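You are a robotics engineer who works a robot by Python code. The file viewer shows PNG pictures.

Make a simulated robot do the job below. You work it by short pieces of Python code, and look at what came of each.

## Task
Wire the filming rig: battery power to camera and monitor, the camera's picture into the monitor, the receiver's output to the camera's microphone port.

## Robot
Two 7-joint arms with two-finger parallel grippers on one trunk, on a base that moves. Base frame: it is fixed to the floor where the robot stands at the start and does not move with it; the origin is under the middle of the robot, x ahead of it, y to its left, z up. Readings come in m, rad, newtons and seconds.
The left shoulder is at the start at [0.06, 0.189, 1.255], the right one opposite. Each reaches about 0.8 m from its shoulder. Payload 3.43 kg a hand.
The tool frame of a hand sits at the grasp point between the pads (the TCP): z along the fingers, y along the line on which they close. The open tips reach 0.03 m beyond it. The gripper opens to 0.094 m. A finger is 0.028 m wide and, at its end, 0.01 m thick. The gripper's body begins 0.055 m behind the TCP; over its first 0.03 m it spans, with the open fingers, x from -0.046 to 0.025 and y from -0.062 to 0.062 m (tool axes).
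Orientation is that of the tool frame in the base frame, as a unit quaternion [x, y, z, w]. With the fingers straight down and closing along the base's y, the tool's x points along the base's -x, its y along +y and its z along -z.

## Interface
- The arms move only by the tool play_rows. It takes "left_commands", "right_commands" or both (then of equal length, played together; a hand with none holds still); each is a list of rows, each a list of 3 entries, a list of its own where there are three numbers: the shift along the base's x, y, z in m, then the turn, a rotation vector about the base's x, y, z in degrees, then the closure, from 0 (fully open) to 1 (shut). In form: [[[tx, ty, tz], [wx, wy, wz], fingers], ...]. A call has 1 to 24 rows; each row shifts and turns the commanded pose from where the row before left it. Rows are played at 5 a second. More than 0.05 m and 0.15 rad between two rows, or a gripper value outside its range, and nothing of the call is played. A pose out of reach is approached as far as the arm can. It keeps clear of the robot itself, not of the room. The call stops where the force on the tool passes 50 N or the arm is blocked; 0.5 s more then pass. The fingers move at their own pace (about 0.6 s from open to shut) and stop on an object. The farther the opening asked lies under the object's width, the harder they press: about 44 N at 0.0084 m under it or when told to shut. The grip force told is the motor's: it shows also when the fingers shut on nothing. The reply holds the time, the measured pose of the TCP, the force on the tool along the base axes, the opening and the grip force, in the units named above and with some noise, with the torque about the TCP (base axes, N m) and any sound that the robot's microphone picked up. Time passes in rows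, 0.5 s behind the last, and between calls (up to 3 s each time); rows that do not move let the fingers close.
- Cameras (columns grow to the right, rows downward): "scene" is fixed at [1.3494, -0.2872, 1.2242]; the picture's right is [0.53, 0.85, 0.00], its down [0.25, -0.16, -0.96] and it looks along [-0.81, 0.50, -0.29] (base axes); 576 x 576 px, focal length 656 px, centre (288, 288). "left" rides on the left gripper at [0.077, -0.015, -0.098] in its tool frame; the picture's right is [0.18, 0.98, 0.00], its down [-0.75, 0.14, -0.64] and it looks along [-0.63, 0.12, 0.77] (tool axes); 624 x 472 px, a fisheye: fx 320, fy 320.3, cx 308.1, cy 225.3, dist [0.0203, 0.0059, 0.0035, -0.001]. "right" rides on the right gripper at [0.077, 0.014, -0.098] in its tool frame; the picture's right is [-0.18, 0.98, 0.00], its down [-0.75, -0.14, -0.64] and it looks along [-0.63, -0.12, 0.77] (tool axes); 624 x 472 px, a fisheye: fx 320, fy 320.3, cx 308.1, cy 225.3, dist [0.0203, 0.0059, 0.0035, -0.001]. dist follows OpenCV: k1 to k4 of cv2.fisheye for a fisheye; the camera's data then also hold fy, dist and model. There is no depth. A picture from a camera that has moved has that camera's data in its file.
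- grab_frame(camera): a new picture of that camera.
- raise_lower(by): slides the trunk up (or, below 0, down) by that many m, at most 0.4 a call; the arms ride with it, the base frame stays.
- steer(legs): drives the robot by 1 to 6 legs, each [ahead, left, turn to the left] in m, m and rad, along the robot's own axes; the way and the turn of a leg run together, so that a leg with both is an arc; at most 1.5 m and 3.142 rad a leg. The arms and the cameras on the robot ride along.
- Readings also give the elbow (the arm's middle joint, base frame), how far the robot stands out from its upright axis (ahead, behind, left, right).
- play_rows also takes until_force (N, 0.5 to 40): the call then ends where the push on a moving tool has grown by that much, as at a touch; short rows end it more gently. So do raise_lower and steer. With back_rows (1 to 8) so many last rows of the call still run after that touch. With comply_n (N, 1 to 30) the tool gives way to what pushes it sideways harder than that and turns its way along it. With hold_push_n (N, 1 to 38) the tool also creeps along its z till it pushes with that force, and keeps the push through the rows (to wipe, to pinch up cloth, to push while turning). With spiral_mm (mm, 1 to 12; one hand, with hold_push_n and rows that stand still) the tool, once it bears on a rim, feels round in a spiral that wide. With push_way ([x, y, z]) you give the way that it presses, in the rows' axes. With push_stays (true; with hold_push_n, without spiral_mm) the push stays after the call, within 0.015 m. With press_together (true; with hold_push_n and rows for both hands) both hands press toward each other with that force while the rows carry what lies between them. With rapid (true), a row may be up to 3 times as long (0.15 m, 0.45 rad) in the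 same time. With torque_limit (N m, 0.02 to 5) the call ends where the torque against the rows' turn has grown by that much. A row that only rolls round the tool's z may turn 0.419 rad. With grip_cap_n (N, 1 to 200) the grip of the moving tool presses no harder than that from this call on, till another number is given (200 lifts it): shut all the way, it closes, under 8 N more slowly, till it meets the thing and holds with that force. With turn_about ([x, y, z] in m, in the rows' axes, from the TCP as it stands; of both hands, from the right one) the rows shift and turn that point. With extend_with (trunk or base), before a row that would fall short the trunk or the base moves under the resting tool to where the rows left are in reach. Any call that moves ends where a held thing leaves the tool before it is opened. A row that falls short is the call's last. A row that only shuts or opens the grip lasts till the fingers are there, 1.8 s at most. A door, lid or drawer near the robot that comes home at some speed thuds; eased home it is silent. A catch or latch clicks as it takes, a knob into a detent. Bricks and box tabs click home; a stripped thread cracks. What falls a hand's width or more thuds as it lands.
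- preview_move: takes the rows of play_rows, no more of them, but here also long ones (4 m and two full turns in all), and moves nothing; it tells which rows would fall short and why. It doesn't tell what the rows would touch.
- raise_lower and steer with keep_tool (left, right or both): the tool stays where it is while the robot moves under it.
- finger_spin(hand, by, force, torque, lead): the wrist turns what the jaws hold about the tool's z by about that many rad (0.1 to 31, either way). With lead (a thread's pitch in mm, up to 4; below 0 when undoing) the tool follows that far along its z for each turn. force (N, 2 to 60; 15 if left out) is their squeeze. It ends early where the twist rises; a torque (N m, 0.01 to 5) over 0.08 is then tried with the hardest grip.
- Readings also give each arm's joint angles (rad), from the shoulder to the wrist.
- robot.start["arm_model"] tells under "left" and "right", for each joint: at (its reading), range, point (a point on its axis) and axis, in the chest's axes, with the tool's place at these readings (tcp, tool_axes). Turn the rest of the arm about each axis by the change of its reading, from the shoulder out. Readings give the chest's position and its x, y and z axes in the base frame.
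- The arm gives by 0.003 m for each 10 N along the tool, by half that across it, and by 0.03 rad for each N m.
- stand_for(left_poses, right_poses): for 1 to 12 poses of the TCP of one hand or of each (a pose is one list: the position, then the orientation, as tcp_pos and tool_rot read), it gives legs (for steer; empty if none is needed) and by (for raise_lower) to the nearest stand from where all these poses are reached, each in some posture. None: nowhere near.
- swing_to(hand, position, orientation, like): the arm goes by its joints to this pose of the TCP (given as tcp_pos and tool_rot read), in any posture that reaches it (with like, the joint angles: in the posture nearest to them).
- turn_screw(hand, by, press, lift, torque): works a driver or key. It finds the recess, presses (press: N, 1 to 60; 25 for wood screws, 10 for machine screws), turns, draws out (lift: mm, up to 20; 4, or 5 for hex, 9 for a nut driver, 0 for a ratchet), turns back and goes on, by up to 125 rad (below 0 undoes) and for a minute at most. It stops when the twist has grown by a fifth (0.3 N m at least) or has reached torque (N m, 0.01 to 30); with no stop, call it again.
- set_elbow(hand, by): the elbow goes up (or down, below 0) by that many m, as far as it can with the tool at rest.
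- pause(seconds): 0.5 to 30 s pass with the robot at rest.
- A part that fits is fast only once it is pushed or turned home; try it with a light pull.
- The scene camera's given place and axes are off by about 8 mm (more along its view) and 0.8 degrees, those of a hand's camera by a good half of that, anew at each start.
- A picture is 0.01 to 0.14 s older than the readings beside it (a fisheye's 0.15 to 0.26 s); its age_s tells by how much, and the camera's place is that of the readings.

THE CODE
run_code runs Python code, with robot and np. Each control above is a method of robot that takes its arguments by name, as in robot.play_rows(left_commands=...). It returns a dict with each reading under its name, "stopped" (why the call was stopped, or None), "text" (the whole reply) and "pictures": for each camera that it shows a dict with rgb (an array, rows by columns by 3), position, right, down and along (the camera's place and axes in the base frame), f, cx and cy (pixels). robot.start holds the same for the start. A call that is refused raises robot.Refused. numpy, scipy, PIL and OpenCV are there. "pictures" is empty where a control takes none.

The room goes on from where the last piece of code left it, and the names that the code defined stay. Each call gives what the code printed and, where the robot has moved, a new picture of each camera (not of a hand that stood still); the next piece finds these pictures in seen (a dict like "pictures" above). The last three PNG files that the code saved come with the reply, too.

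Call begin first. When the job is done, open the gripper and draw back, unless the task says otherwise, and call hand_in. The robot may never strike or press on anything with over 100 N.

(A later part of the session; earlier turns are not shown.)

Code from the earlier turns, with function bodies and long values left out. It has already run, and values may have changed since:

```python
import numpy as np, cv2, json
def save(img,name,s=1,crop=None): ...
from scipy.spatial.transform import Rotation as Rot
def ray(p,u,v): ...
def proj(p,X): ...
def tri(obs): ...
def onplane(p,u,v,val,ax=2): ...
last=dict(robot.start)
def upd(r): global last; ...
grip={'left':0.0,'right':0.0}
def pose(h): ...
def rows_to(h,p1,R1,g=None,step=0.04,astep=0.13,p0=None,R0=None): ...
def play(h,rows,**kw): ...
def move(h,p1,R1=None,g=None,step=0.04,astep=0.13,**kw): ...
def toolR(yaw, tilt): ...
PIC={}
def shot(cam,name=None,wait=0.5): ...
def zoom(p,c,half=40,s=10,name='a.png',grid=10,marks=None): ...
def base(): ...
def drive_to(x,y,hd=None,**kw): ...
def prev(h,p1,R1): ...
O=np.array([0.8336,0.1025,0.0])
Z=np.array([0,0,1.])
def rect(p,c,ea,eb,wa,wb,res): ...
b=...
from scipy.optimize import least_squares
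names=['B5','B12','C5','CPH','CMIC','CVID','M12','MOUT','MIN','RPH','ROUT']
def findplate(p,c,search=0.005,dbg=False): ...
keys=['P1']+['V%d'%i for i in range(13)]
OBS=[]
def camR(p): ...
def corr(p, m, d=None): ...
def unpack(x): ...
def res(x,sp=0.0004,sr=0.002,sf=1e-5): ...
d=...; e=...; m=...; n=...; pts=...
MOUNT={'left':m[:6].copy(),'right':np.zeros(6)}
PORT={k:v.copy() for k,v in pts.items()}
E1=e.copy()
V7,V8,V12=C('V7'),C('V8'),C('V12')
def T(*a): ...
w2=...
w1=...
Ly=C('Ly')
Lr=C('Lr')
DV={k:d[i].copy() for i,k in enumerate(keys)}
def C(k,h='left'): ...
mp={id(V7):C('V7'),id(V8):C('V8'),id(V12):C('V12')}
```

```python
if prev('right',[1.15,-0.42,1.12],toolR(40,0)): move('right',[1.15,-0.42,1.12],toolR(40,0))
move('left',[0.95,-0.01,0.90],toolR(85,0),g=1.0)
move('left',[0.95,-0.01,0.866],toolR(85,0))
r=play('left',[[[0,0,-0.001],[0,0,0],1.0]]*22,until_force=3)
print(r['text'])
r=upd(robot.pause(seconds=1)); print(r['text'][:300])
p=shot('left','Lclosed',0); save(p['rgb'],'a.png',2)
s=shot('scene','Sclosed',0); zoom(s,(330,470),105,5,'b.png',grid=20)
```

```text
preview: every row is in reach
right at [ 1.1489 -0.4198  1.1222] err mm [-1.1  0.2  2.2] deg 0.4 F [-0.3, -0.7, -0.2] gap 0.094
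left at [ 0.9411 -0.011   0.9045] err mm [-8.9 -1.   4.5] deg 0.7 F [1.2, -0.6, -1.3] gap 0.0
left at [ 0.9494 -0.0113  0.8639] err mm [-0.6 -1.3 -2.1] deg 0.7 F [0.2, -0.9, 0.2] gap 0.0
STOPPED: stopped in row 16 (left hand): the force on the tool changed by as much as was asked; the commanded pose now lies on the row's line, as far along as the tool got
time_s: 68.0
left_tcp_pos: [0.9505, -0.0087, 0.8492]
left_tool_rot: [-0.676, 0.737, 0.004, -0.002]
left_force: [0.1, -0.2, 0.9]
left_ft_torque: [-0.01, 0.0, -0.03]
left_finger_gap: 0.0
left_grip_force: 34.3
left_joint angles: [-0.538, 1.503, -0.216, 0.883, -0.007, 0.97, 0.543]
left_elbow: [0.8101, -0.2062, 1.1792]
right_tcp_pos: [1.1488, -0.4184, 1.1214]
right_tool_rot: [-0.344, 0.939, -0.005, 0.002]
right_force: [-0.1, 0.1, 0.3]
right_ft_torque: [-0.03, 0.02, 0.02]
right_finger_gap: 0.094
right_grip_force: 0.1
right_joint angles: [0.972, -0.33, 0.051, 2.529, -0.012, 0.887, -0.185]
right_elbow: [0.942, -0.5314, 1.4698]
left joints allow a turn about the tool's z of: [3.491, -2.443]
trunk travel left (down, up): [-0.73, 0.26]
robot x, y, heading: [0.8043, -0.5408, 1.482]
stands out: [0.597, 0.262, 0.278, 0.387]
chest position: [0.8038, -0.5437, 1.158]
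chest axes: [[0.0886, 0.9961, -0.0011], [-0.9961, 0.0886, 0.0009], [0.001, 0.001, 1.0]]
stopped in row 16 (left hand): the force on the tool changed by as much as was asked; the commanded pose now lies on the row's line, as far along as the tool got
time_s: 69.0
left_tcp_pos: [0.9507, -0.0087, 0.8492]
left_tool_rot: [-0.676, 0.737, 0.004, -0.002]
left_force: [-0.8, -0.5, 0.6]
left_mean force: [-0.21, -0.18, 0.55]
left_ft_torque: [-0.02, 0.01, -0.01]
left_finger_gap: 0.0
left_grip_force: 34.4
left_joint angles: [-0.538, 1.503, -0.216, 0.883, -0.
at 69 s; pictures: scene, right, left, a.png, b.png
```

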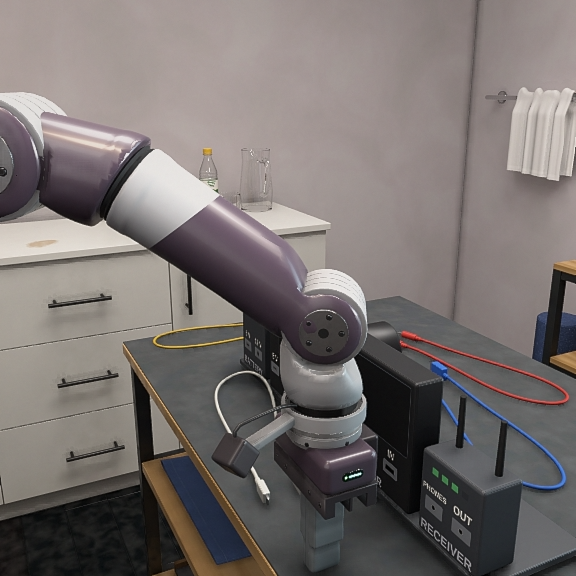

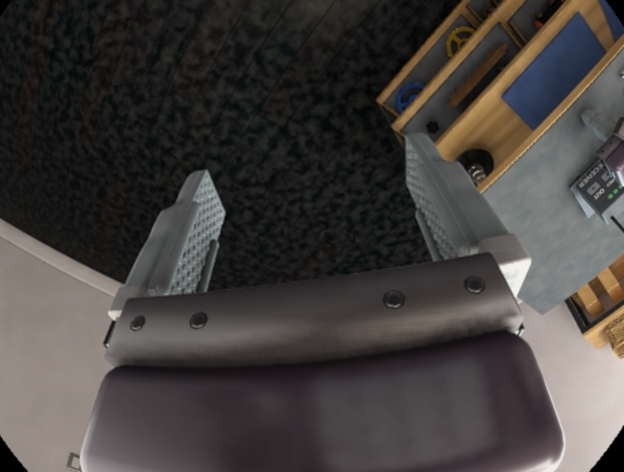

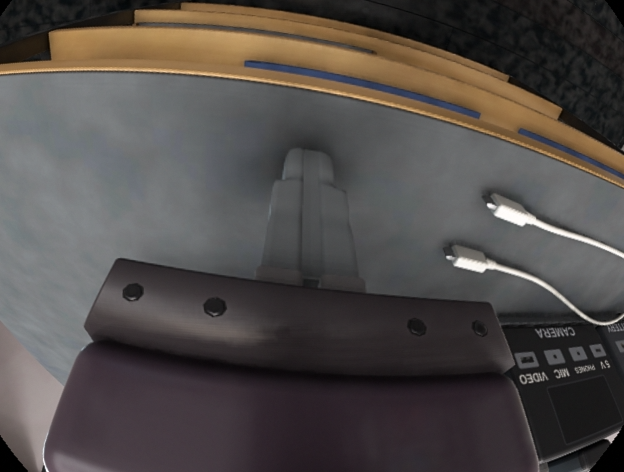

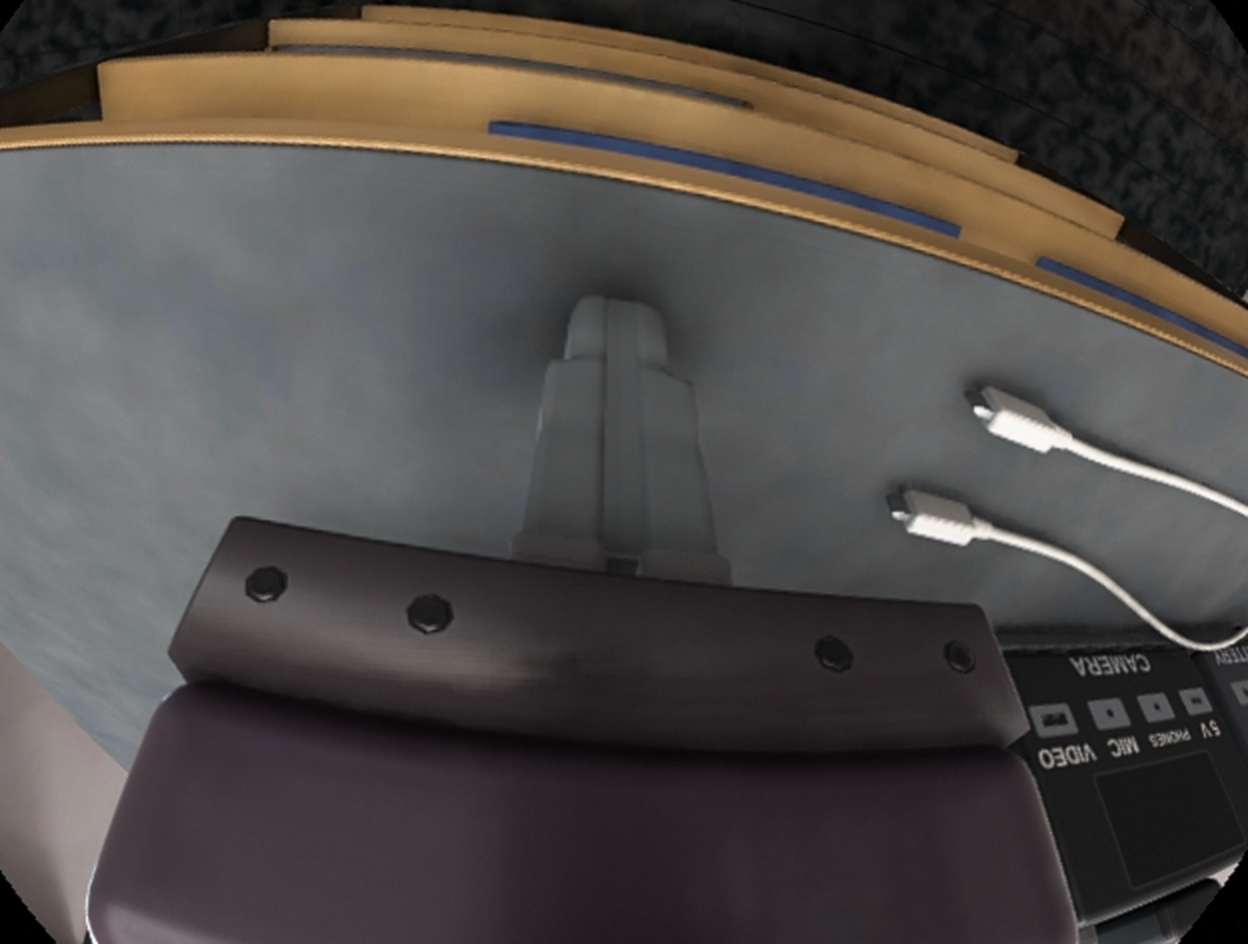

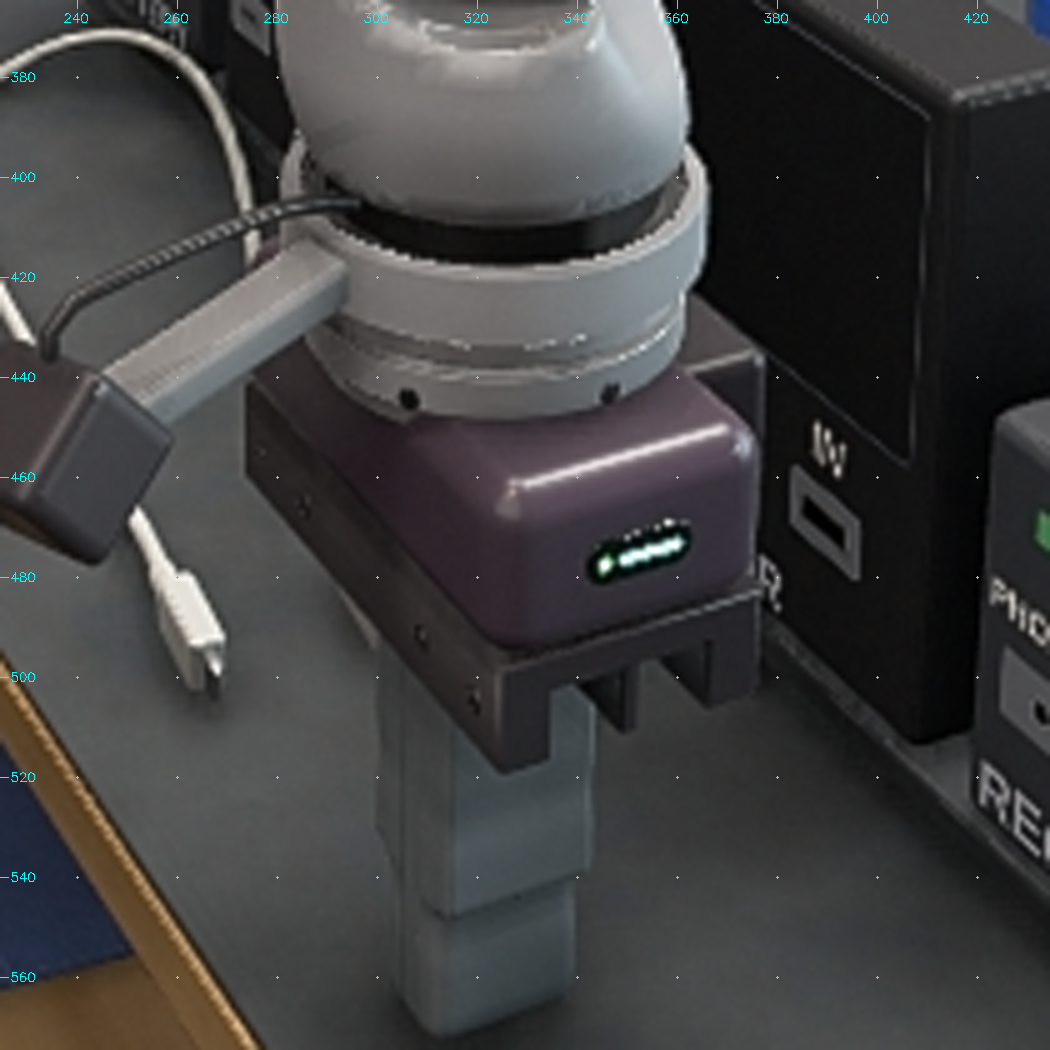

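```python
def settle(h,n=2,t=0.5):
    ps=[];qs=[]
    for i in range(n):
        upd(robot.pause(seconds=t)); p,R=pose(h); ps.append(p); qs.append(R.as_quat())
    p=np.mean(ps,0); R=Rot.from_quat(qs).mean()
    last[h+'_tcp_pos']=p.tolist(); last[h+'_tool_rot']=R.as_quat().tolist()
    return p,R
def goto(h,p1,R1=None,g=None,fine=0,check=True,step=0.04,astep=0.13,**kw):
    if R1 is None: R1=pose(h)[1]
    if check:
        t=robot.preview_move(**{h+'_commands':rows_to(h,p1,R1,step=0.06,astep=0.2)[:24]})['text']
        if 'every row is in reach' not in t:
            raise RuntimeError('preview: '+t)
    r=play(h,rows_to(h,p1,R1,g,step,astep),**kw)
    if r['stopped']: raise RuntimeError('stopped '+r['stopped'])
    p,R=settle(h,3 if fine else 1)
    for i in range(fine):
        if np.linalg.norm(p-np.array(p1))<0.0004 and (R1*R.inv()).magnitude()<0.004: break
        r=play(h,rows_to(h,p1,R1,g))
        if r['stopped']: raise RuntimeError('stopped '+r['stopped'])
        p,R=settle(h,3)
    print(h,'at',p,'err mm',np.round((p-np.array(p1))*1000,1),'deg',np.round(np.degrees((R*R1.inv()).as_rotvec()),2),'F',last.get(h+'_mean force'),'gap',last[h+'_finger_gap'])
    return r
goto('left',[0.95,-0.02,0.92],toolR(85,10))
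goto('left',[0.55,-0.08,1.0],toolR(85,15))
goto('right',[1.10,-0.15,1.05],toolR(85,15))
rv=[([1.0,0.0,0.91],85,25),([0.97,0.02,0.90],110,35),([0.92,0.01,0.92],120,10),([0.88,0.03,0.90],85,35),([0.90,0.0,0.91],140,30),([0.82,0.03,0.91],70,20),([0.78,0.04,0.90],105,40),([0.80,0.02,0.93],125,15)]
for i,(t,y,ti) in enumerate(rv):
    try:
        goto('right',t,toolR(y,ti)); shot('right','RV%d'%i,0.5)
    except RuntimeError as ex:
        print(i,ex)
        if 'stopped' in str(ex): break
```

```text
left at [ 0.9505 -0.0209  0.9205] err mm [ 0.5 -0.9  0.5] deg [ 0.13 -0.46 -0.  ] F [0.39, -0.35, 0.02] gap 0.0
left at [ 0.5483 -0.0812  0.9991] err mm [-1.7 -1.2 -0.9] deg [ 0.04 -0.22 -0.18] F [0.07, -0.09, 0.12] gap 0.0
right at [ 1.1002 -0.1502  1.0476] err mm [ 0.2 -0.2 -2.4] deg [0.06 0.24 0.05] F [-0.03, 0.15, -0.16] gap 0.094
right at [0.9985 0.0006 0.91  ] err mm [-1.5  0.6  0. ] deg [-0.15 -0.31 -0.3 ] F [-0.11, 0.16, 0.03] gap 0.094
right at [0.9701 0.0196 0.9015] err mm [ 0.1 -0.4  1.5] deg [0.16 0.26 0.14] F [0.04, 0.14, -0.16] gap 0.094
2 preview: right hand would fall short: row 3 (row 3: joint 5 at its end (1 is at the shoulder); short by 0.011 m and 0.105 rad; another posture of the arm reaches the last pose; with extend_with the robot looks for a place from which the rows are in reach)
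right at [0.8796 0.0303 0.8988] err mm [-0.4  0.3 -1.2] deg [-0.26  0.01  0.16] F [-0.06, -0.27, -0.11] gap 0.094
right at [0.8995 0.0006 0.91  ] err mm [-0.5  0.6  0. ] deg [-0.09  0.15 -0.28] F [0.08, 0.29, 0.15] gap 0.094
5 preview: right hand would fall short: row 4, 5, 6, 7 (row 4: joint 5 at its end (1 is at the shoulder); short by 0.005 m and 0.07 rad; another posture of the arm reaches the last pose; with extend_with the robot looks for a place from which the rows are in reach)
right at [0.7817 0.0402 0.8985] err mm [ 1.7  0.2 -1.5] deg [ 0.1  -0.38  0.34] F [-0.07, 0.06, -0.55] gap 0.094
7 preview: right hand would fall short: row 2, 3 (row 2: the arm can't take that pose from this posture; short by 0.015 m and 0.209 rad; another posture of the arm reaches the last pose; with extend_with the robot looks for a place from which the rows are in reach)
at 90 s; pictures: scene, right, left
```

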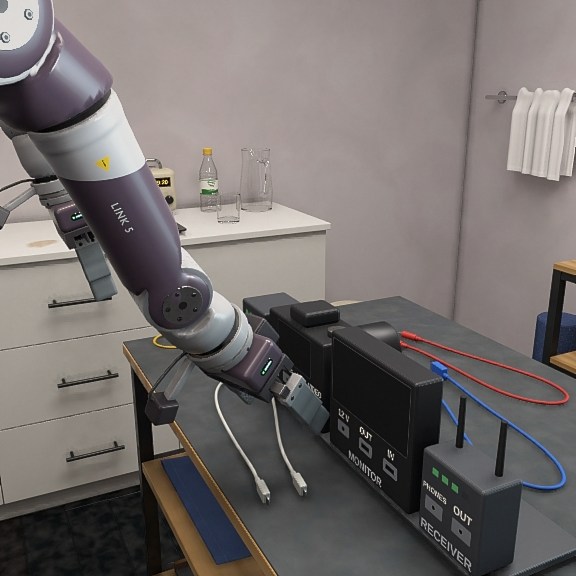

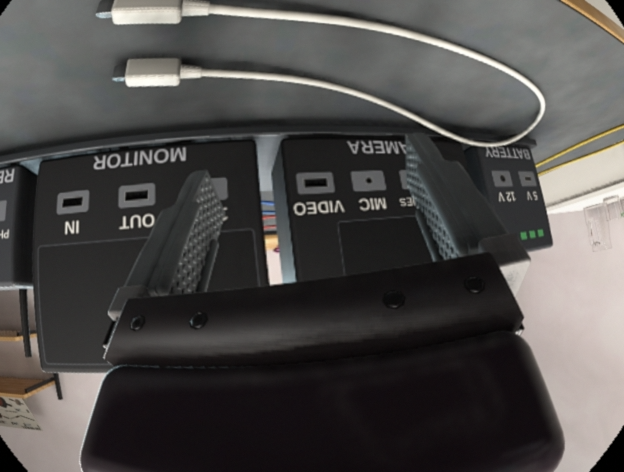

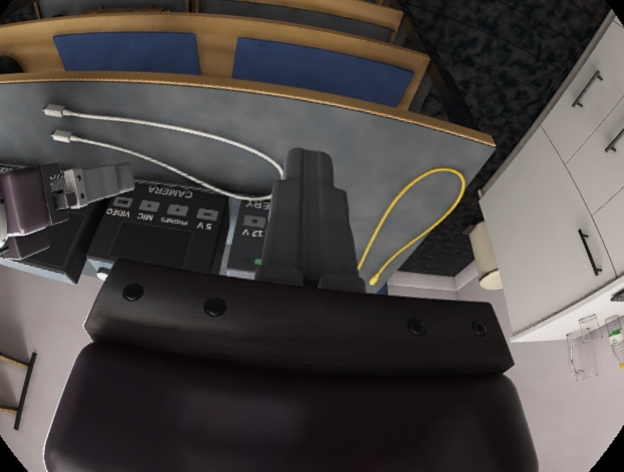

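```python
print(last['right_joint angles'],last['left_joint angles'])
def detect(k,h,search=0.006,thr=0.94):
    p=corr(PIC[k],MOUNT[h]); out=[]
    for n in names:
        uv=proj(p,PORT[n])
        if not(15<uv[0]<609 and 10<uv[1]<300): continue
        q,s=findplate(p,PORT[n],search)
        if s>thr: out.append((k,n,q))
    return out
rkeys=[k for k in PIC if k.startswith('RV')]
for k in rkeys:
    o=detect(k,'right',0.008); print(k,[a[1] for a in o]); OBS+=o
o=detect('Lclosed','left'); print([a[1] for a in o]); OBS+=o
allkeys=keys+['Lclosed']+rkeys
hand_of=lambda k:'right' if k.startswith('R') else 'left'
def bundle(allkeys,OBS,extra=None):
    # extra: dict name -> list of (key,u,v) for free points
    extra=extra or {}
    en=list(extra)
    X0=[tri([(corr(PIC[k],MOUNT[hand_of(k)]),u,v) for k,u,v in extra[nm]])[0] for nm in en]
    nk=len(allkeys)
    def un(x):
        M={'left':x[:6],'right':x[6:12]}; a,off,z=x[12:15]; s=x[15:26]; d=x[26:26+6*nk].reshape(-1,6); F=x[26+6*nk:].reshape(-1,3)
        e=np.array([np.cos(a),np.sin(a),0]); n=np.array([-np.sin(a),np.cos(a),0])
        return M,{nm:O+off*n+si*e+Z*z for nm,si in zip(names,s)},d,e,n,F
    def f(x):
        M,pts,d,e,n,F=un(x)
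        cams={k:corr(PIC[k],M[hand_of(k)],d[i]) for i,k in enumerate(allkeys)}
        r=[(proj(cams[k],pts[nm])-q)/0.12 for k,nm,q in OBS]
        for nm,X in zip(en,F): r+=[(proj(cams[k],X)-[u,v])/0.5 for k,u,v in extra[nm]]
        return np.concatenate(r+[x[:3]/0.003,x[3:6]/0.008,x[6:9]/0.003,x[9:12]/0.008,(d[:,:3]/0.0004).ravel(),(d[:,3:]/0.0015).ravel()])
    x0=np.r_[MOUNT['left'],MOUNT['right'],np.radians(-5),0,0.868,[(PORT[n]-O)@E1 for n in names],np.zeros(6*nk),np.ravel(X0)]
    sol=least_squares(f,x0,x_scale=1e-3,loss='soft_l1',f_scale=2)
    M,pts,d,e,n,F=un(sol.x); sd=np.sqrt(np.diag(np.linalg.inv(sol.jac.T@sol.jac)))
    for h,o in(('left',0),('right',6)): print(h,M[h][:3]*1000,np.degrees(M[h][3:]),'sd',sd[o:o+3]*1000,np.degrees(sd[o+3:o+6]))
    print('ang',np.degrees(sol.x[12]),'B5',pts['B5'],'sd',sd[13:16]*1000,'rms',np.sqrt(np.mean(sol.fun[:2*len(OBS)]**2))*0.12)
    return M,pts,{k:d[i] for i,k in enumerate(allkeys)},e,n,dict(zip(en,F))
MOUNT,PORT,DV,E1,N,_=bundle(allkeys,OBS)
# kinematics
AM=robot.start['arm_model']
def fk(h,q,chest=None):
    a=AM[h]; pts=[np.array(p,float) for p in a['point']]+[np.array(a['tcp'],float)]; ax=[np.array(v,float)/np.linalg.norm(v) for v in a['axis']]
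    R=np.eye(3); t=np.zeros(3); out=[]
    for i in range(7):
        out.append(R@pts[i]+t)
        Ri=Rot.from_rotvec(ax[i]*(q[i]-a['at'][i])).as_matrix()
        t=R@(pts[i]-Ri@pts[i])+t; R=R@Ri
    out.append(R@pts[7]+t); Rt=R@np.array(a['tool_axes']).T
    if chest is None: chest=(np.array(last['chest position']),np.array(last['chest axes']).T)
    return np.array(out)@chest[1].T+chest[0], chest[1]@Rt
for h in('left','right'):
    P_,Rt=fk(h,last[h+'_joint angles']); print(P_[-1]-pose(h)[0],np.degrees((Rot.from_matrix(Rt)*pose(h)[1].inv()).as_rotvec()))
```

```text
[-0.503, 0.923, 0.274, 1.433, 0.492, -0.208, -0.377] [0.319, 0.452, 0.073, 2.105, 0.319, 0.276, -0.62]
RV0 ['M12', 'MOUT', 'RPH', 'ROUT']
RV1 ['C5', 'CPH', 'CMIC', 'CVID', 'MIN', 'RPH']
RV3 ['CPH', 'CMIC', 'CVID', 'MOUT', 'MIN', 'ROUT']
RV4 ['CPH', 'CMIC', 'CVID', 'M12', 'MOUT', 'RPH']
RV6 ['B5', 'B12', 'CMIC', 'CVID', 'MOUT', 'MIN']
[]
left [ 1.6467  0.7375 -3.2911] [-0.7036 -0.2169 -0.1011] sd [0.478  0.8101 0.5268] [0.1193 0.0577 0.0436]
right [-0.7107  3.278  -5.9868] [-0.2419  0.1805  0.4805] sd [0.4901 0.8776 0.5214] [0.1199 0.0721 0.0564]
ang -4.9767665184896765 B5 [0.5617 0.1226 0.8678] sd [0.418  0.8071 0.5289] rms 0.03719569144980704
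[ 0.0011 -0.0013  0.0022] [ 0.0507  0.1051 -0.1539]
[-0.0005 -0.0021  0.0019] [0.1207 0.0591 0.1665]
at 90 s; pictures: none, as the robot has not moved
```

```python
ZT=0.822; TIP=0.8492-ZT
goto('right',[0.90,-0.04,0.98],toolR(95,25))
goto('right',[1.13,-0.16,1.03],toolR(85,15))
b=base(); drive_to(b[0]+0.09*np.cos(b[2]),b[1]+0.09*np.sin(b[2]))
print(last['left_joint angles'],last['right_joint angles'])
goto('left',[0.80,0.0,0.97],toolR(20,0))
goto('left',[0.8425,0.014,0.90],toolR(-11,0),fine=1)
print(last['left_joint angles'])
p=shot('left','W0'); zoom(p,(305,115),(110,80),5,'a.png')
```

```text
right at [ 0.9    -0.0402  0.9804] err mm [ 0.  -0.2  0.4] deg [ 0.19  0.26 -0.13] F [-0.35, 0.16, -0.22] gap 0.094
Traceback (most recent call last):
  File "code20", line 4, in <module>
    goto('right',[1.13,-0.16,1.03],toolR(85,15))
    ~~~~^^^^^^^^^^^^^^^^^^^^^^^^^^^^^^^^^^^^^^^^
  File "code18", line 14, in goto
    raise RuntimeError('preview: '+t)
RuntimeError: preview: right hand would fall short: row 2, 3, 4, 5 (row 2: joint 5 at its end (1 is at the shoulder); short by 0.037 m and 0.035 rad; another posture of the arm reaches the last pose; with extend_with the robot looks for a place from which the rows are in reach)
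at 93 s; pictures: scene, right
```

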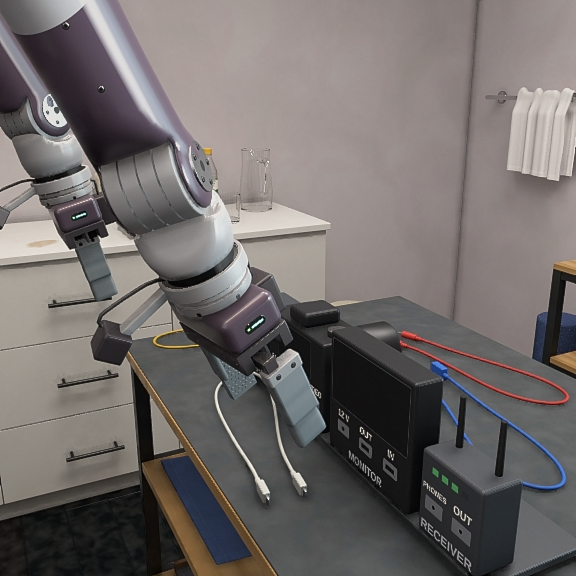

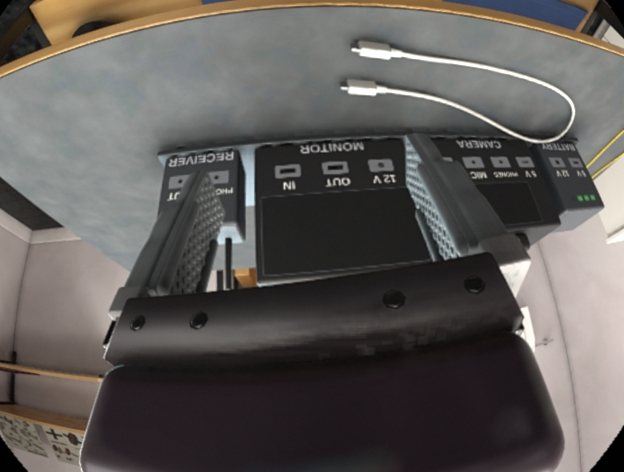

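```python
print(last['right_joint angles'],last['left_joint angles'])
def chest_at(b=None,z=None):
    if b is None: b=base()
    if z is None: z=last['chest position'][2]
    return (np.array([b[0],b[1],z]),Rot.from_euler('z',b[2]).as_matrix())
def ik(h,p,R,q0=None,chest=None,w=0.002):
    rg=np.array(AM[h]['range']); lo,hi=rg[:,0]+0.02,rg[:,1]-0.02
    if q0 is None: q0=[0,0.6,0.4,1.4,0,0.5,0]
    q0=np.clip(np.array(q0,float),lo+1e-3,hi-1e-3)
    def f(q):
        P_,Rt=fk(h,q,chest)
        return np.r_[P_[-1]-p,0.2*(Rot.from_matrix(Rt)*R.inv()).as_rotvec(),w*(q-q0)*[0.2,1,1,1,0.5,1,0.1]]
    s=least_squares(f,q0,bounds=(lo,hi))
    return s.x,float(np.linalg.norm(s.fun[:6]))
def swing(h,p,R,like=None):
    if like is None:
        like,e=ik(h,np.array(p,float),R); print('ik',like,round(e,4))
    r=upd(robot.swing_to(hand=h,position=list(map(float,p)),orientation=R.as_quat().tolist(),like=list(map(float,like))))
    settle(h,1)
    print(h,r['stopped'],pose(h)[0],last[h+'_joint angles'])
    return r
goto('right',[0.92,-0.12,1.03],toolR(95,25),check=False)
swing('right',[1.12,-0.18,1.05],toolR(85,5))
```

```text
[-0.319, 0.764, -0.211, 2.084, 2.424, -0.091, -2.293] [0.319, 0.454, 0.073, 2.105, 0.319, 0.276, -0.62]
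right at [ 0.9189 -0.1195  1.0293] err mm [-1.1  0.5 -0.7] deg [-0.31 -0.12 -0.04] F [-0.29, 0.21, -0.02] gap 0.094
ik [ 0.2925  0.0955  0.4149  1.9097  0.0421  0.638  -0.3267] 0.0
right None [ 1.12   -0.1812  1.0502] [0.297, 0.529, -0.48, 2.388, 0.044, 0.62, -0.332]
at 98 s; pictures: scene, right
```

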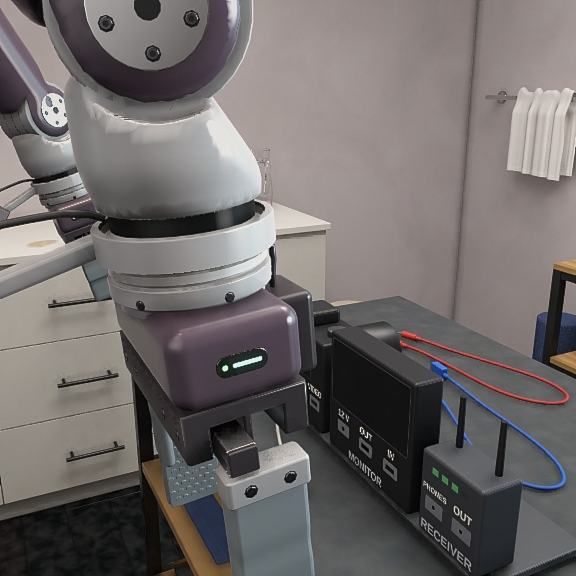

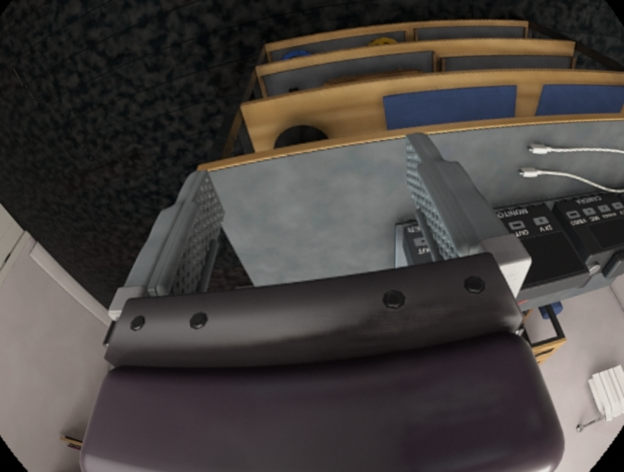

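```python
b=base(); drive_to(b[0]+0.07*np.cos(b[2]),b[1]+0.07*np.sin(b[2]))
goto('right',[1.27,-0.10,1.03],toolR(85,5))
goto('left',[0.78,0.0,0.99],toolR(20,0))
goto('left',[0.8425,0.014,0.885],toolR(-11,0),fine=1)
print(last['left_joint angles'],last['right_joint angles'])
p=shot('left','W0'); zoom(p,(305,135),(100,90),5,'a.png')
```

```text
base [ 0.8066 -0.4714  1.476 ] 84.6 None [0.467, 0.257, 0.348, 0.346]
right at [ 1.2707 -0.0993  1.0275] err mm [ 0.7  0.7 -2.5] deg [-0.05 -0.02 -0.11] F [-0.16, 0.47, -0.12] gap 0.094
left at [0.7776 0.001  0.9912] err mm [-2.4  1.   1.2] deg [ 0.02 -0.11  0.04] F [-0.07, 0.03, 0.37] gap 0.0
left at [0.8428 0.0151 0.8842] err mm [ 0.3  1.1 -0.8] deg [-0.14 -0.22  0.45] F [-0.19, -0.23, 0.16] gap 0.0
[-0.387, 0.96, 0.07, 1.518, 0.009, 0.59, -1.285] [0.611, 0.775, -0.426, 2.03, 0.08, 0.691, -0.672]
at 111 s; pictures: scene, right, left, a.png
```

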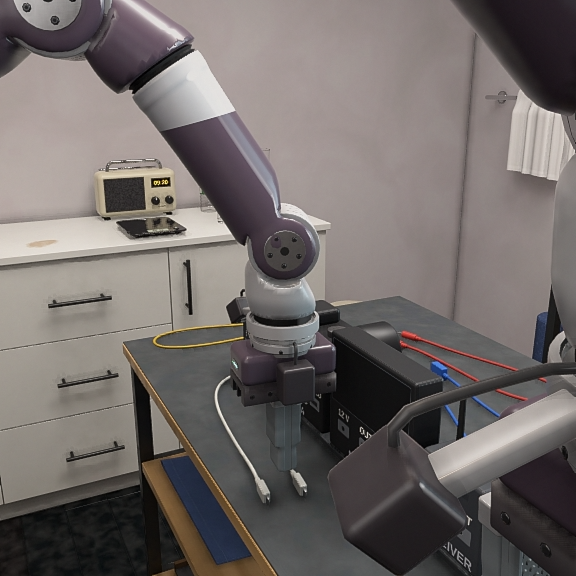

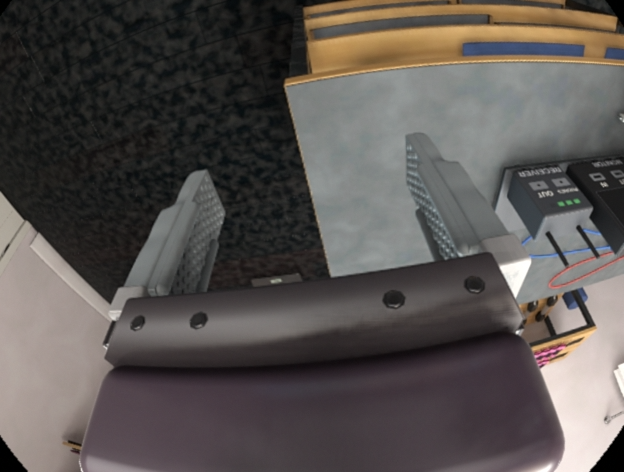

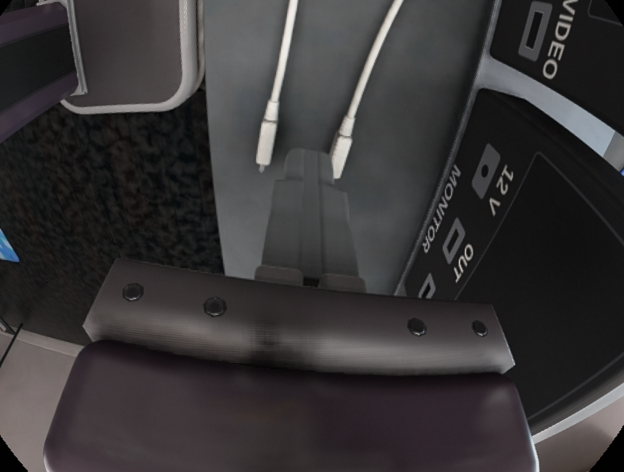

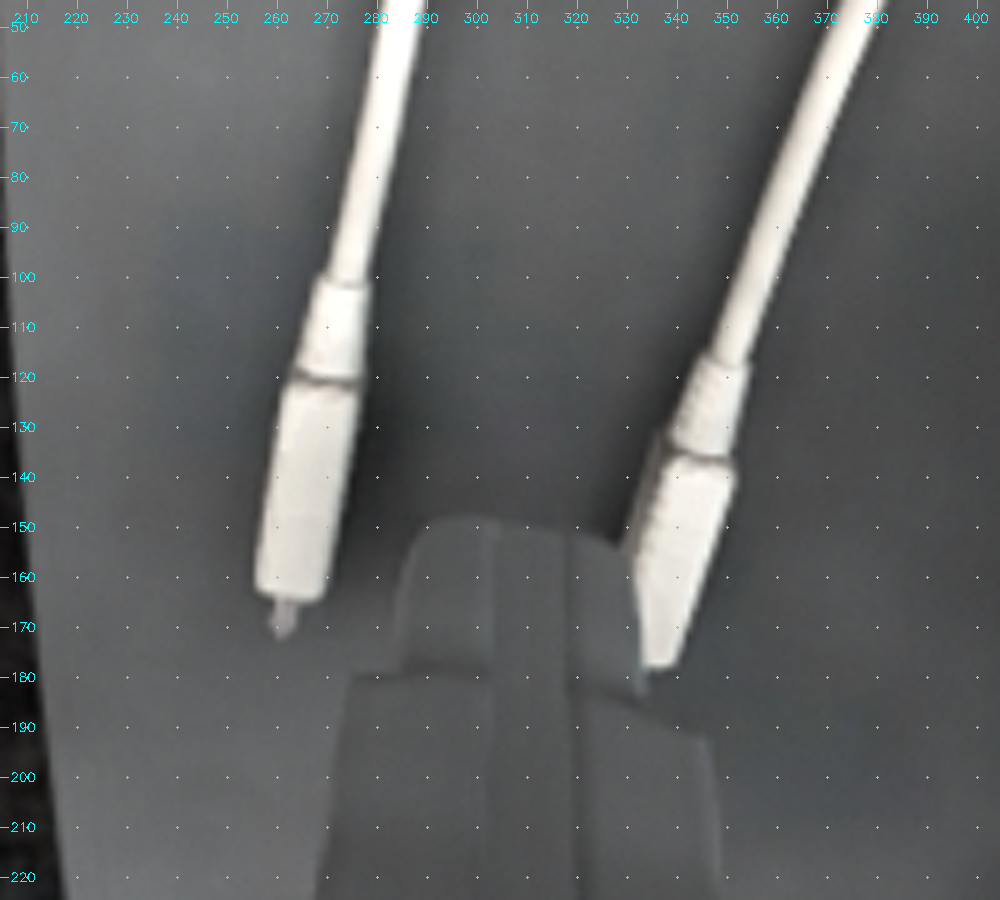

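```python
c=C('W0')
a1,a2,b1,b2=[onplane(c,u,v,0.834) for u,v in((269,121.5),(262,164.5),(345,137),(333.5,178))]
print(a1,a2,b1,b2)
t,R=PIC['W0']['tcp']
# finger tip edge in the tool frame
for u,v in ((310.5,150.5),):
    o,dd=ray(c,u,v); ot=R.inv().apply(o-t); dt=R.inv().apply(dd); print('tip edge',ot+dt*(0.014-ot[0])/dt[0])
print([ (n,np.round(proj(c,PORT[n]),1)) for n in('M12','CVID','MOUT')],[(n,findplate(c,PORT[n])) for n in('M12','CVID','MOUT')])
mid=(a1+a2+b1+b2)/4; print(mid)
G=lambda gap: float(np.clip(1-gap/0.0941,0,1))
goto('left',[mid[0],mid[1],ZT+TIP+0.018],toolR(-11,0),g=G(0.006),fine=1)
goto('left',[mid[0],mid[1],ZT+TIP+0.0075],toolR(-11,0),fine=2)
p=shot('left','W1'); zoom(p,(305,135),(100,90),5,'a.png')
```

```text
[ 0.8248 -0.0043  0.834 ] [ 0.8504 -0.0099  0.834 ] [0.8337 0.035  0.834 ] [0.8593 0.03   0.834 ]
tip edge [ 0.014  -0.0007  0.0254]
[('M12', array([483.5, 173.1])), ('CVID', array([533.2,  33.8])), ('MOUT', array([451.6, 241.9]))] [('M12', (array([484.5914, 170.7649]), 0.9854462742805481)), ('CVID', (array([534.0328,  29.8918]), 0.9643713235855103)), ('MOUT', (array([452.5681, 240.7871]), 0.9823686480522156))]
[0.8421 0.0127 0.834 ]
left at [0.8428 0.0134 0.8682] err mm [0.7 0.7 1. ] deg [-0.13 -0.1  -0.25] F [-0.42, 0.17, -0.3] gap 0.0057
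left at [0.8438 0.0135 0.8571] err mm [1.7 0.8 0.4] deg [0.36 0.2  0.33] F [-0.31, 0.06, -0.06] gap 0.0057
at 123 s; pictures: scene, left, a.png
```

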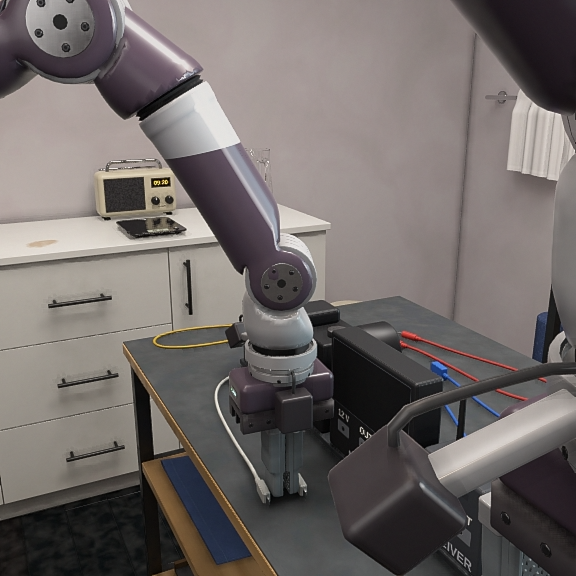

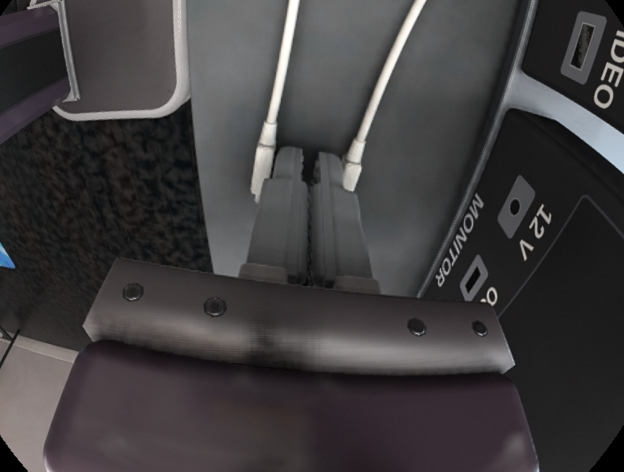

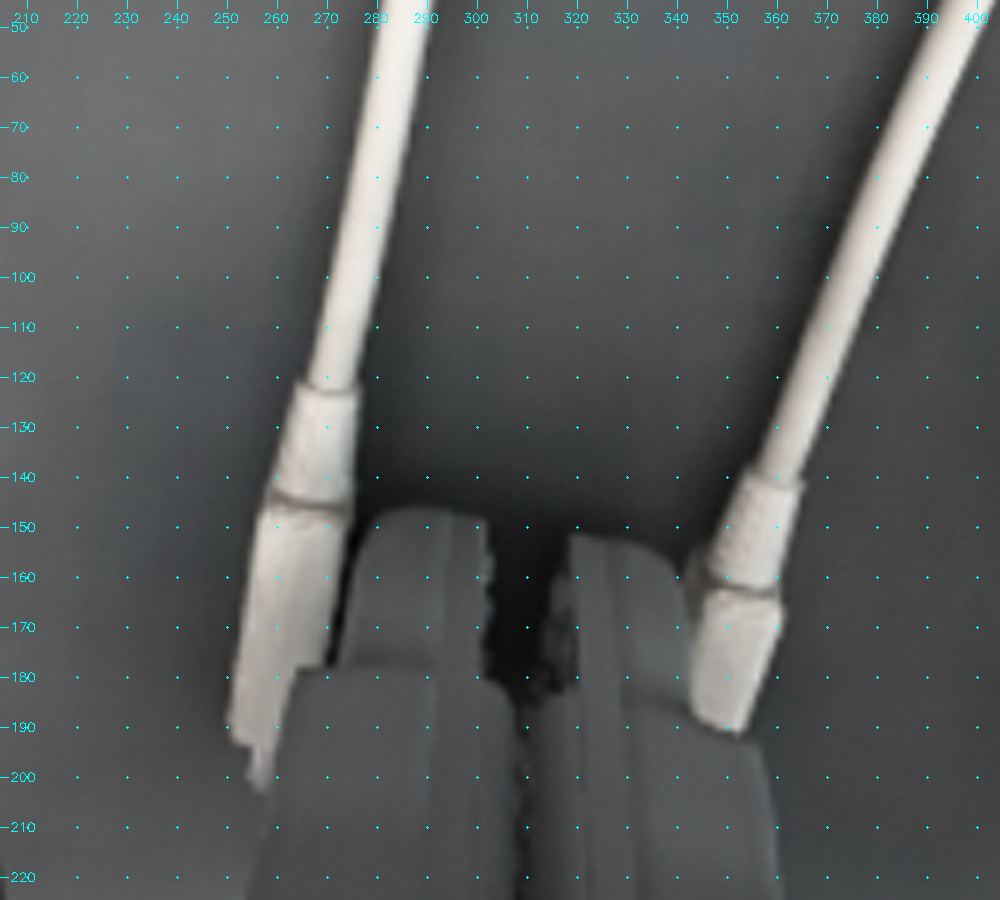

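```python
rows=[[[0,0,0.0005],[0,0,0],G(0.012)],[[0,0,0.001],[0,0,0],G(0.016)],[[0,0,0.001],[0,0,0],G(0.020)],[[0,0,0.0005],[0,0,0],G(0.024)],
      [[0,0,0.0002],[0,0,0],G(0.028)],[[0,0,-0.0002],[0,0,0],G(0.032)],[[0,0,-0.0005],[0,0,0],G(0.036)],[[0,0,-0.0005],[0,0,0],G(0.040)]]
r=play('left',rows); print(last['left_tcp_pos'],last['left_force'],last['left_finger_gap'])
p=shot('left','W2'); zoom(p,(305,135),(110,90),5,'a.png')
```

```text
[0.8447, 0.0137, 0.8581] [-0.8, 0.6, -0.5] 0.04
at 125 s; pictures: scene, left, a.png
```

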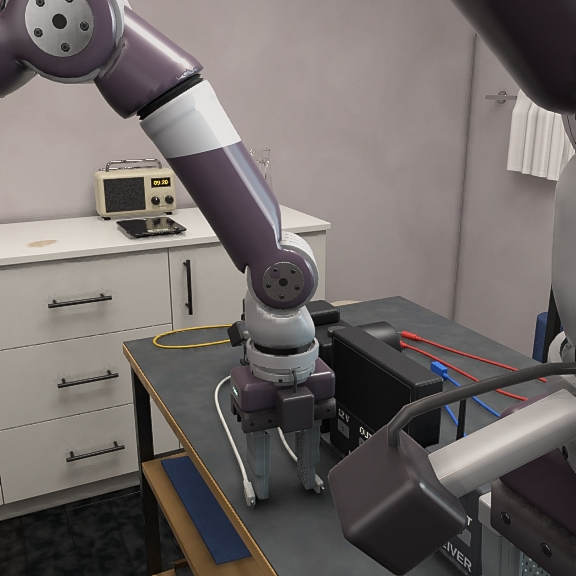

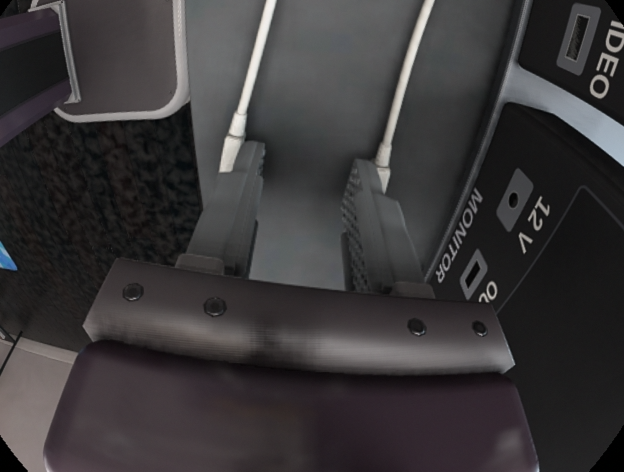

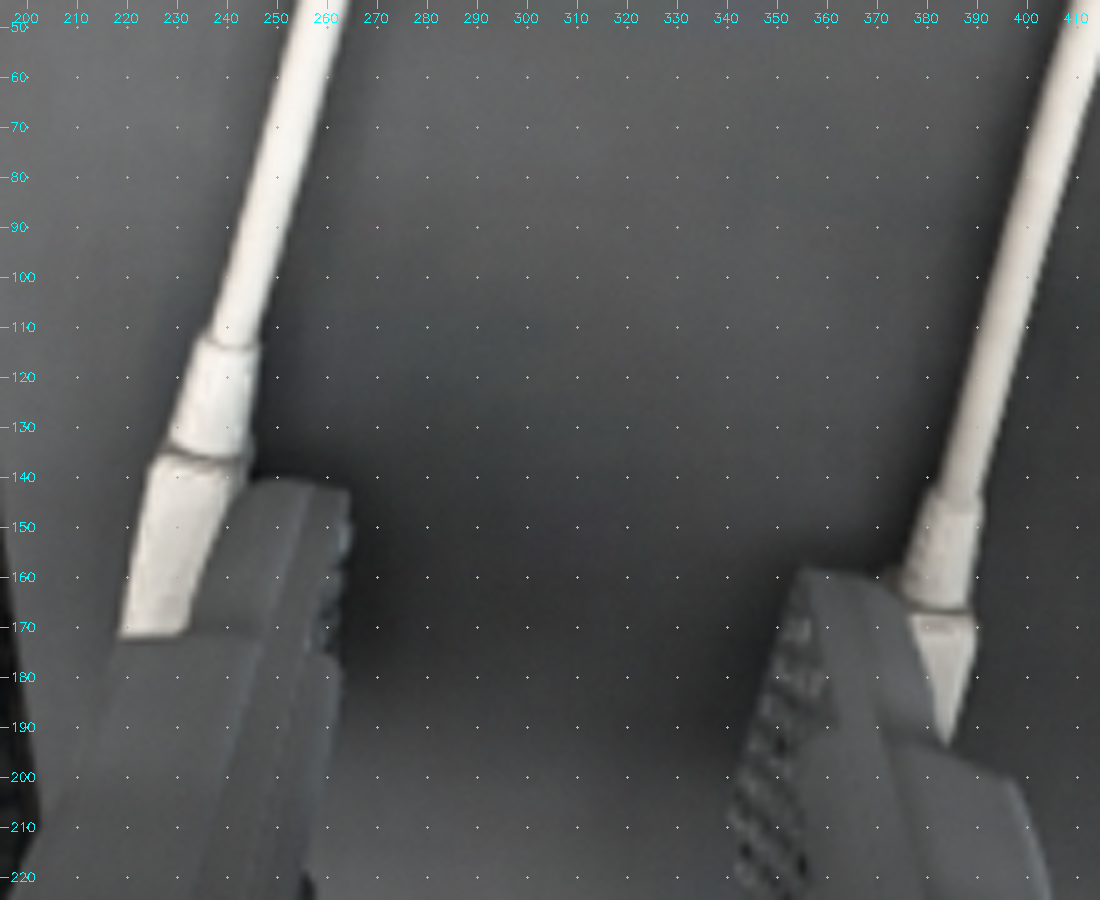

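```python
play('left',[[[0,0,0],[0,0,0],G(0.02)]]*2)
goto('left',[0.850,0.012,0.895],toolR(-11,0),g=0.0)
p=shot('left','W3'); zoom(p,(305,115),(110,90),5,'a.png')
```

```text
left at [0.8507 0.0123 0.8942] err mm [ 0.7  0.3 -0.8] deg [0.   0.   0.33] F [-0.3, -0.1, 0.2] gap 0.0941
at 128 s; pictures: scene, left, a.png
```

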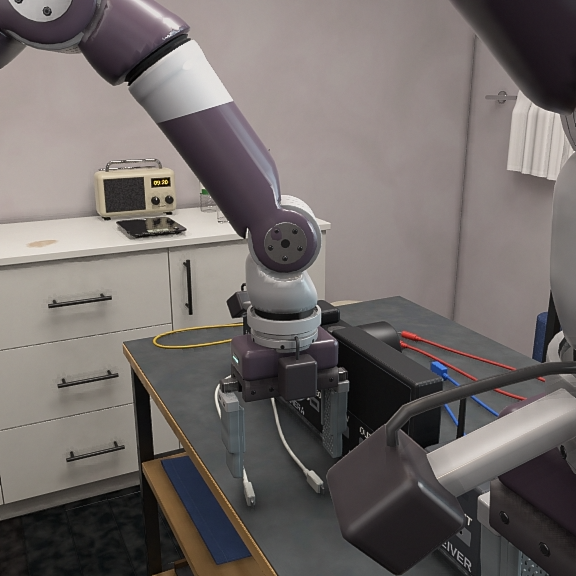

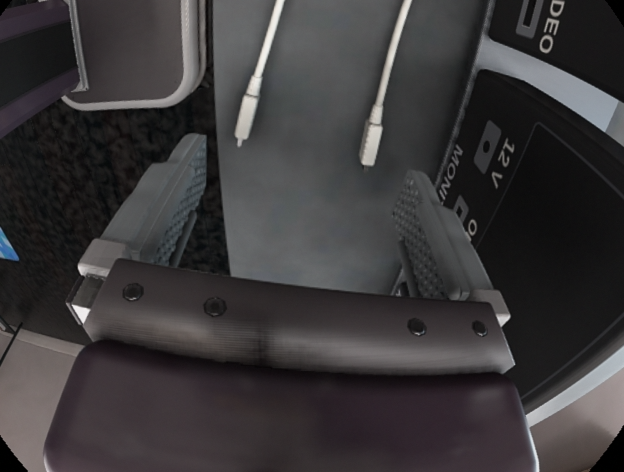

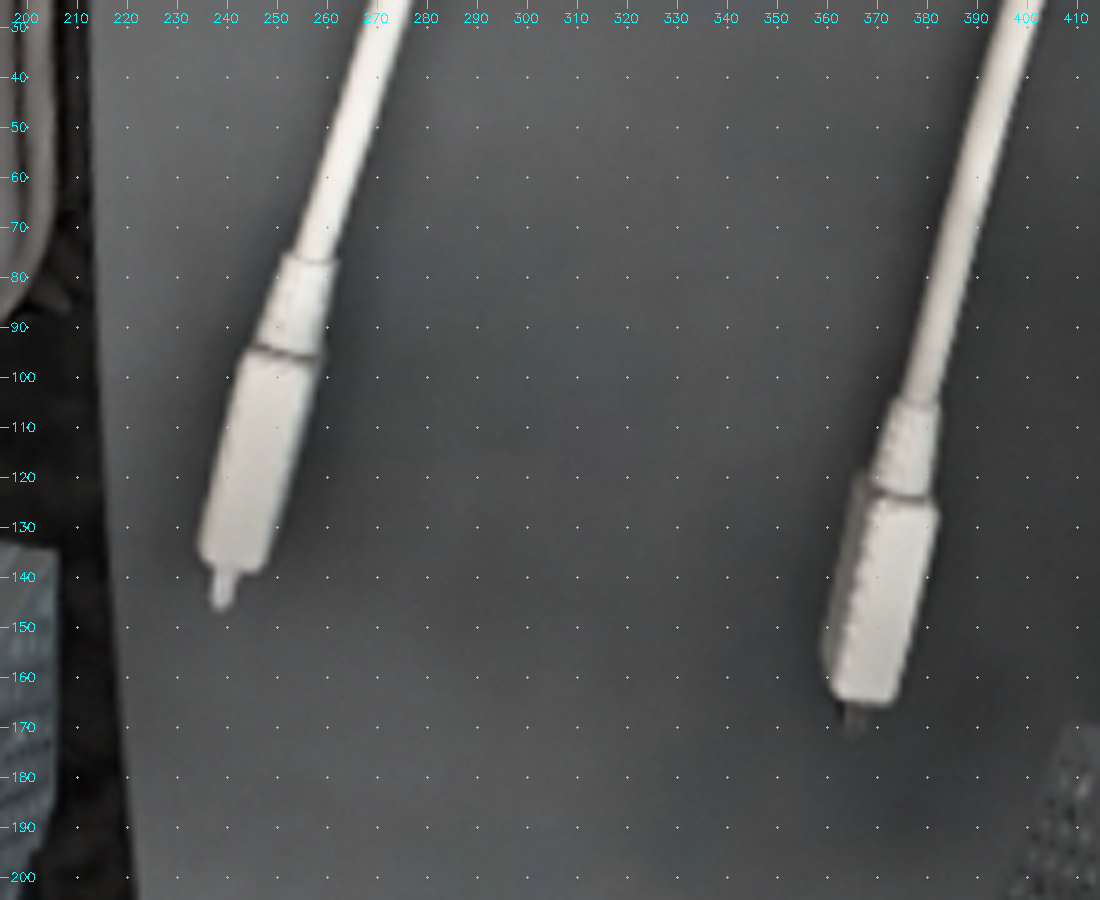

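```python
c=C('W3')
a1,a2,b1,b2=[onplane(c,u,v,0.834) for u,v in((251,95.5),(241,139),(375.5,124.5),(367,165))]
print(a1,a2,b1,b2)
def hd(a,b): return np.degrees(np.arctan2(b[1]-a[1],b[0]-a[0]))
def dirv(y): return np.array([np.cos(np.radians(y)),np.sin(np.radians(y)),0])
y1=hd(a1,a2); print(y1,hd(b1,b2),np.linalg.norm(a2-a1))
g=a1-0.002*dirv(y1)
goto('left',[g[0],g[1],0.885],toolR(y1,0),g=G(0.03))
goto('left',[g[0],g[1],ZT+TIP+0.002],toolR(y1,0),fine=1)
p=shot('left','W4'); zoom(p,(305,155),(70,60),7,'a.png')
def rot_about(p,R,c,w):
    Q=Rot.from_rotvec(w); return c+Q.apply(p-c),Q*R
def arc_rows(h,c,w,shift=np.zeros(3),n=None,g=None,p0=None,R0=None):
    if p0 is None: p0,R0=pose(h)
    if g is None: g=grip[h]
    w=np.array(w,float)
    if n is None: n=int(np.ceil(max(np.linalg.norm(w)/0.1,np.linalg.norm(shift)/0.02,1)))
    rows=[]; pp=p0
    for i in range(1,n+1):
        p1,_=rot_about(p0,R0,c,w*i/n); p1=p1+np.array(shift)*i/n
        rows.append([(p1-pp).tolist(),np.degrees(w/n).tolist(),float(g)]); pp=p1
    return rows
t,R=pose('left'); cc=t+[0,0,-0.023]
rows=[[[0,0,0.03],[0,0,0],grip['left']]]+arc_rows('left',cc,dirv(y1)*np.radians(85))
print(robot.preview_move(left_commands=rows)['text'])
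```

```text
[ 0.822  -0.0168  0.834 ] [ 0.8473 -0.0247  0.834 ] [0.8384 0.0496 0.834 ] [0.8643 0.0474 0.834 ]
-17.363875050946852 -4.945638627944513 0.0265040767305531
left at [ 0.8209 -0.0168  0.8872] err mm [ 0.8 -0.6  2.2] deg [ 0.31 -0.28 -0.02] F [-0.24, -0.18, -0.04] gap 0.0298
left at [ 0.8195 -0.0173  0.8512] err mm [-0.6 -1.1  0. ] deg [-0.24 -0.08 -0.13] F [-0.26, 0.09, 0.08] gap 0.0298
left hand would fall short: row 13, 14, 15, 16 (row 13: joint 3, 6 at its end (1 is at the shoulder); short by 0.003 m and 0.105 rad; another posture of the arm reaches the last pose; with extend_with the robot looks for a place from which the rows are in reach)
at 134 s; pictures: scene, left, a.png
```

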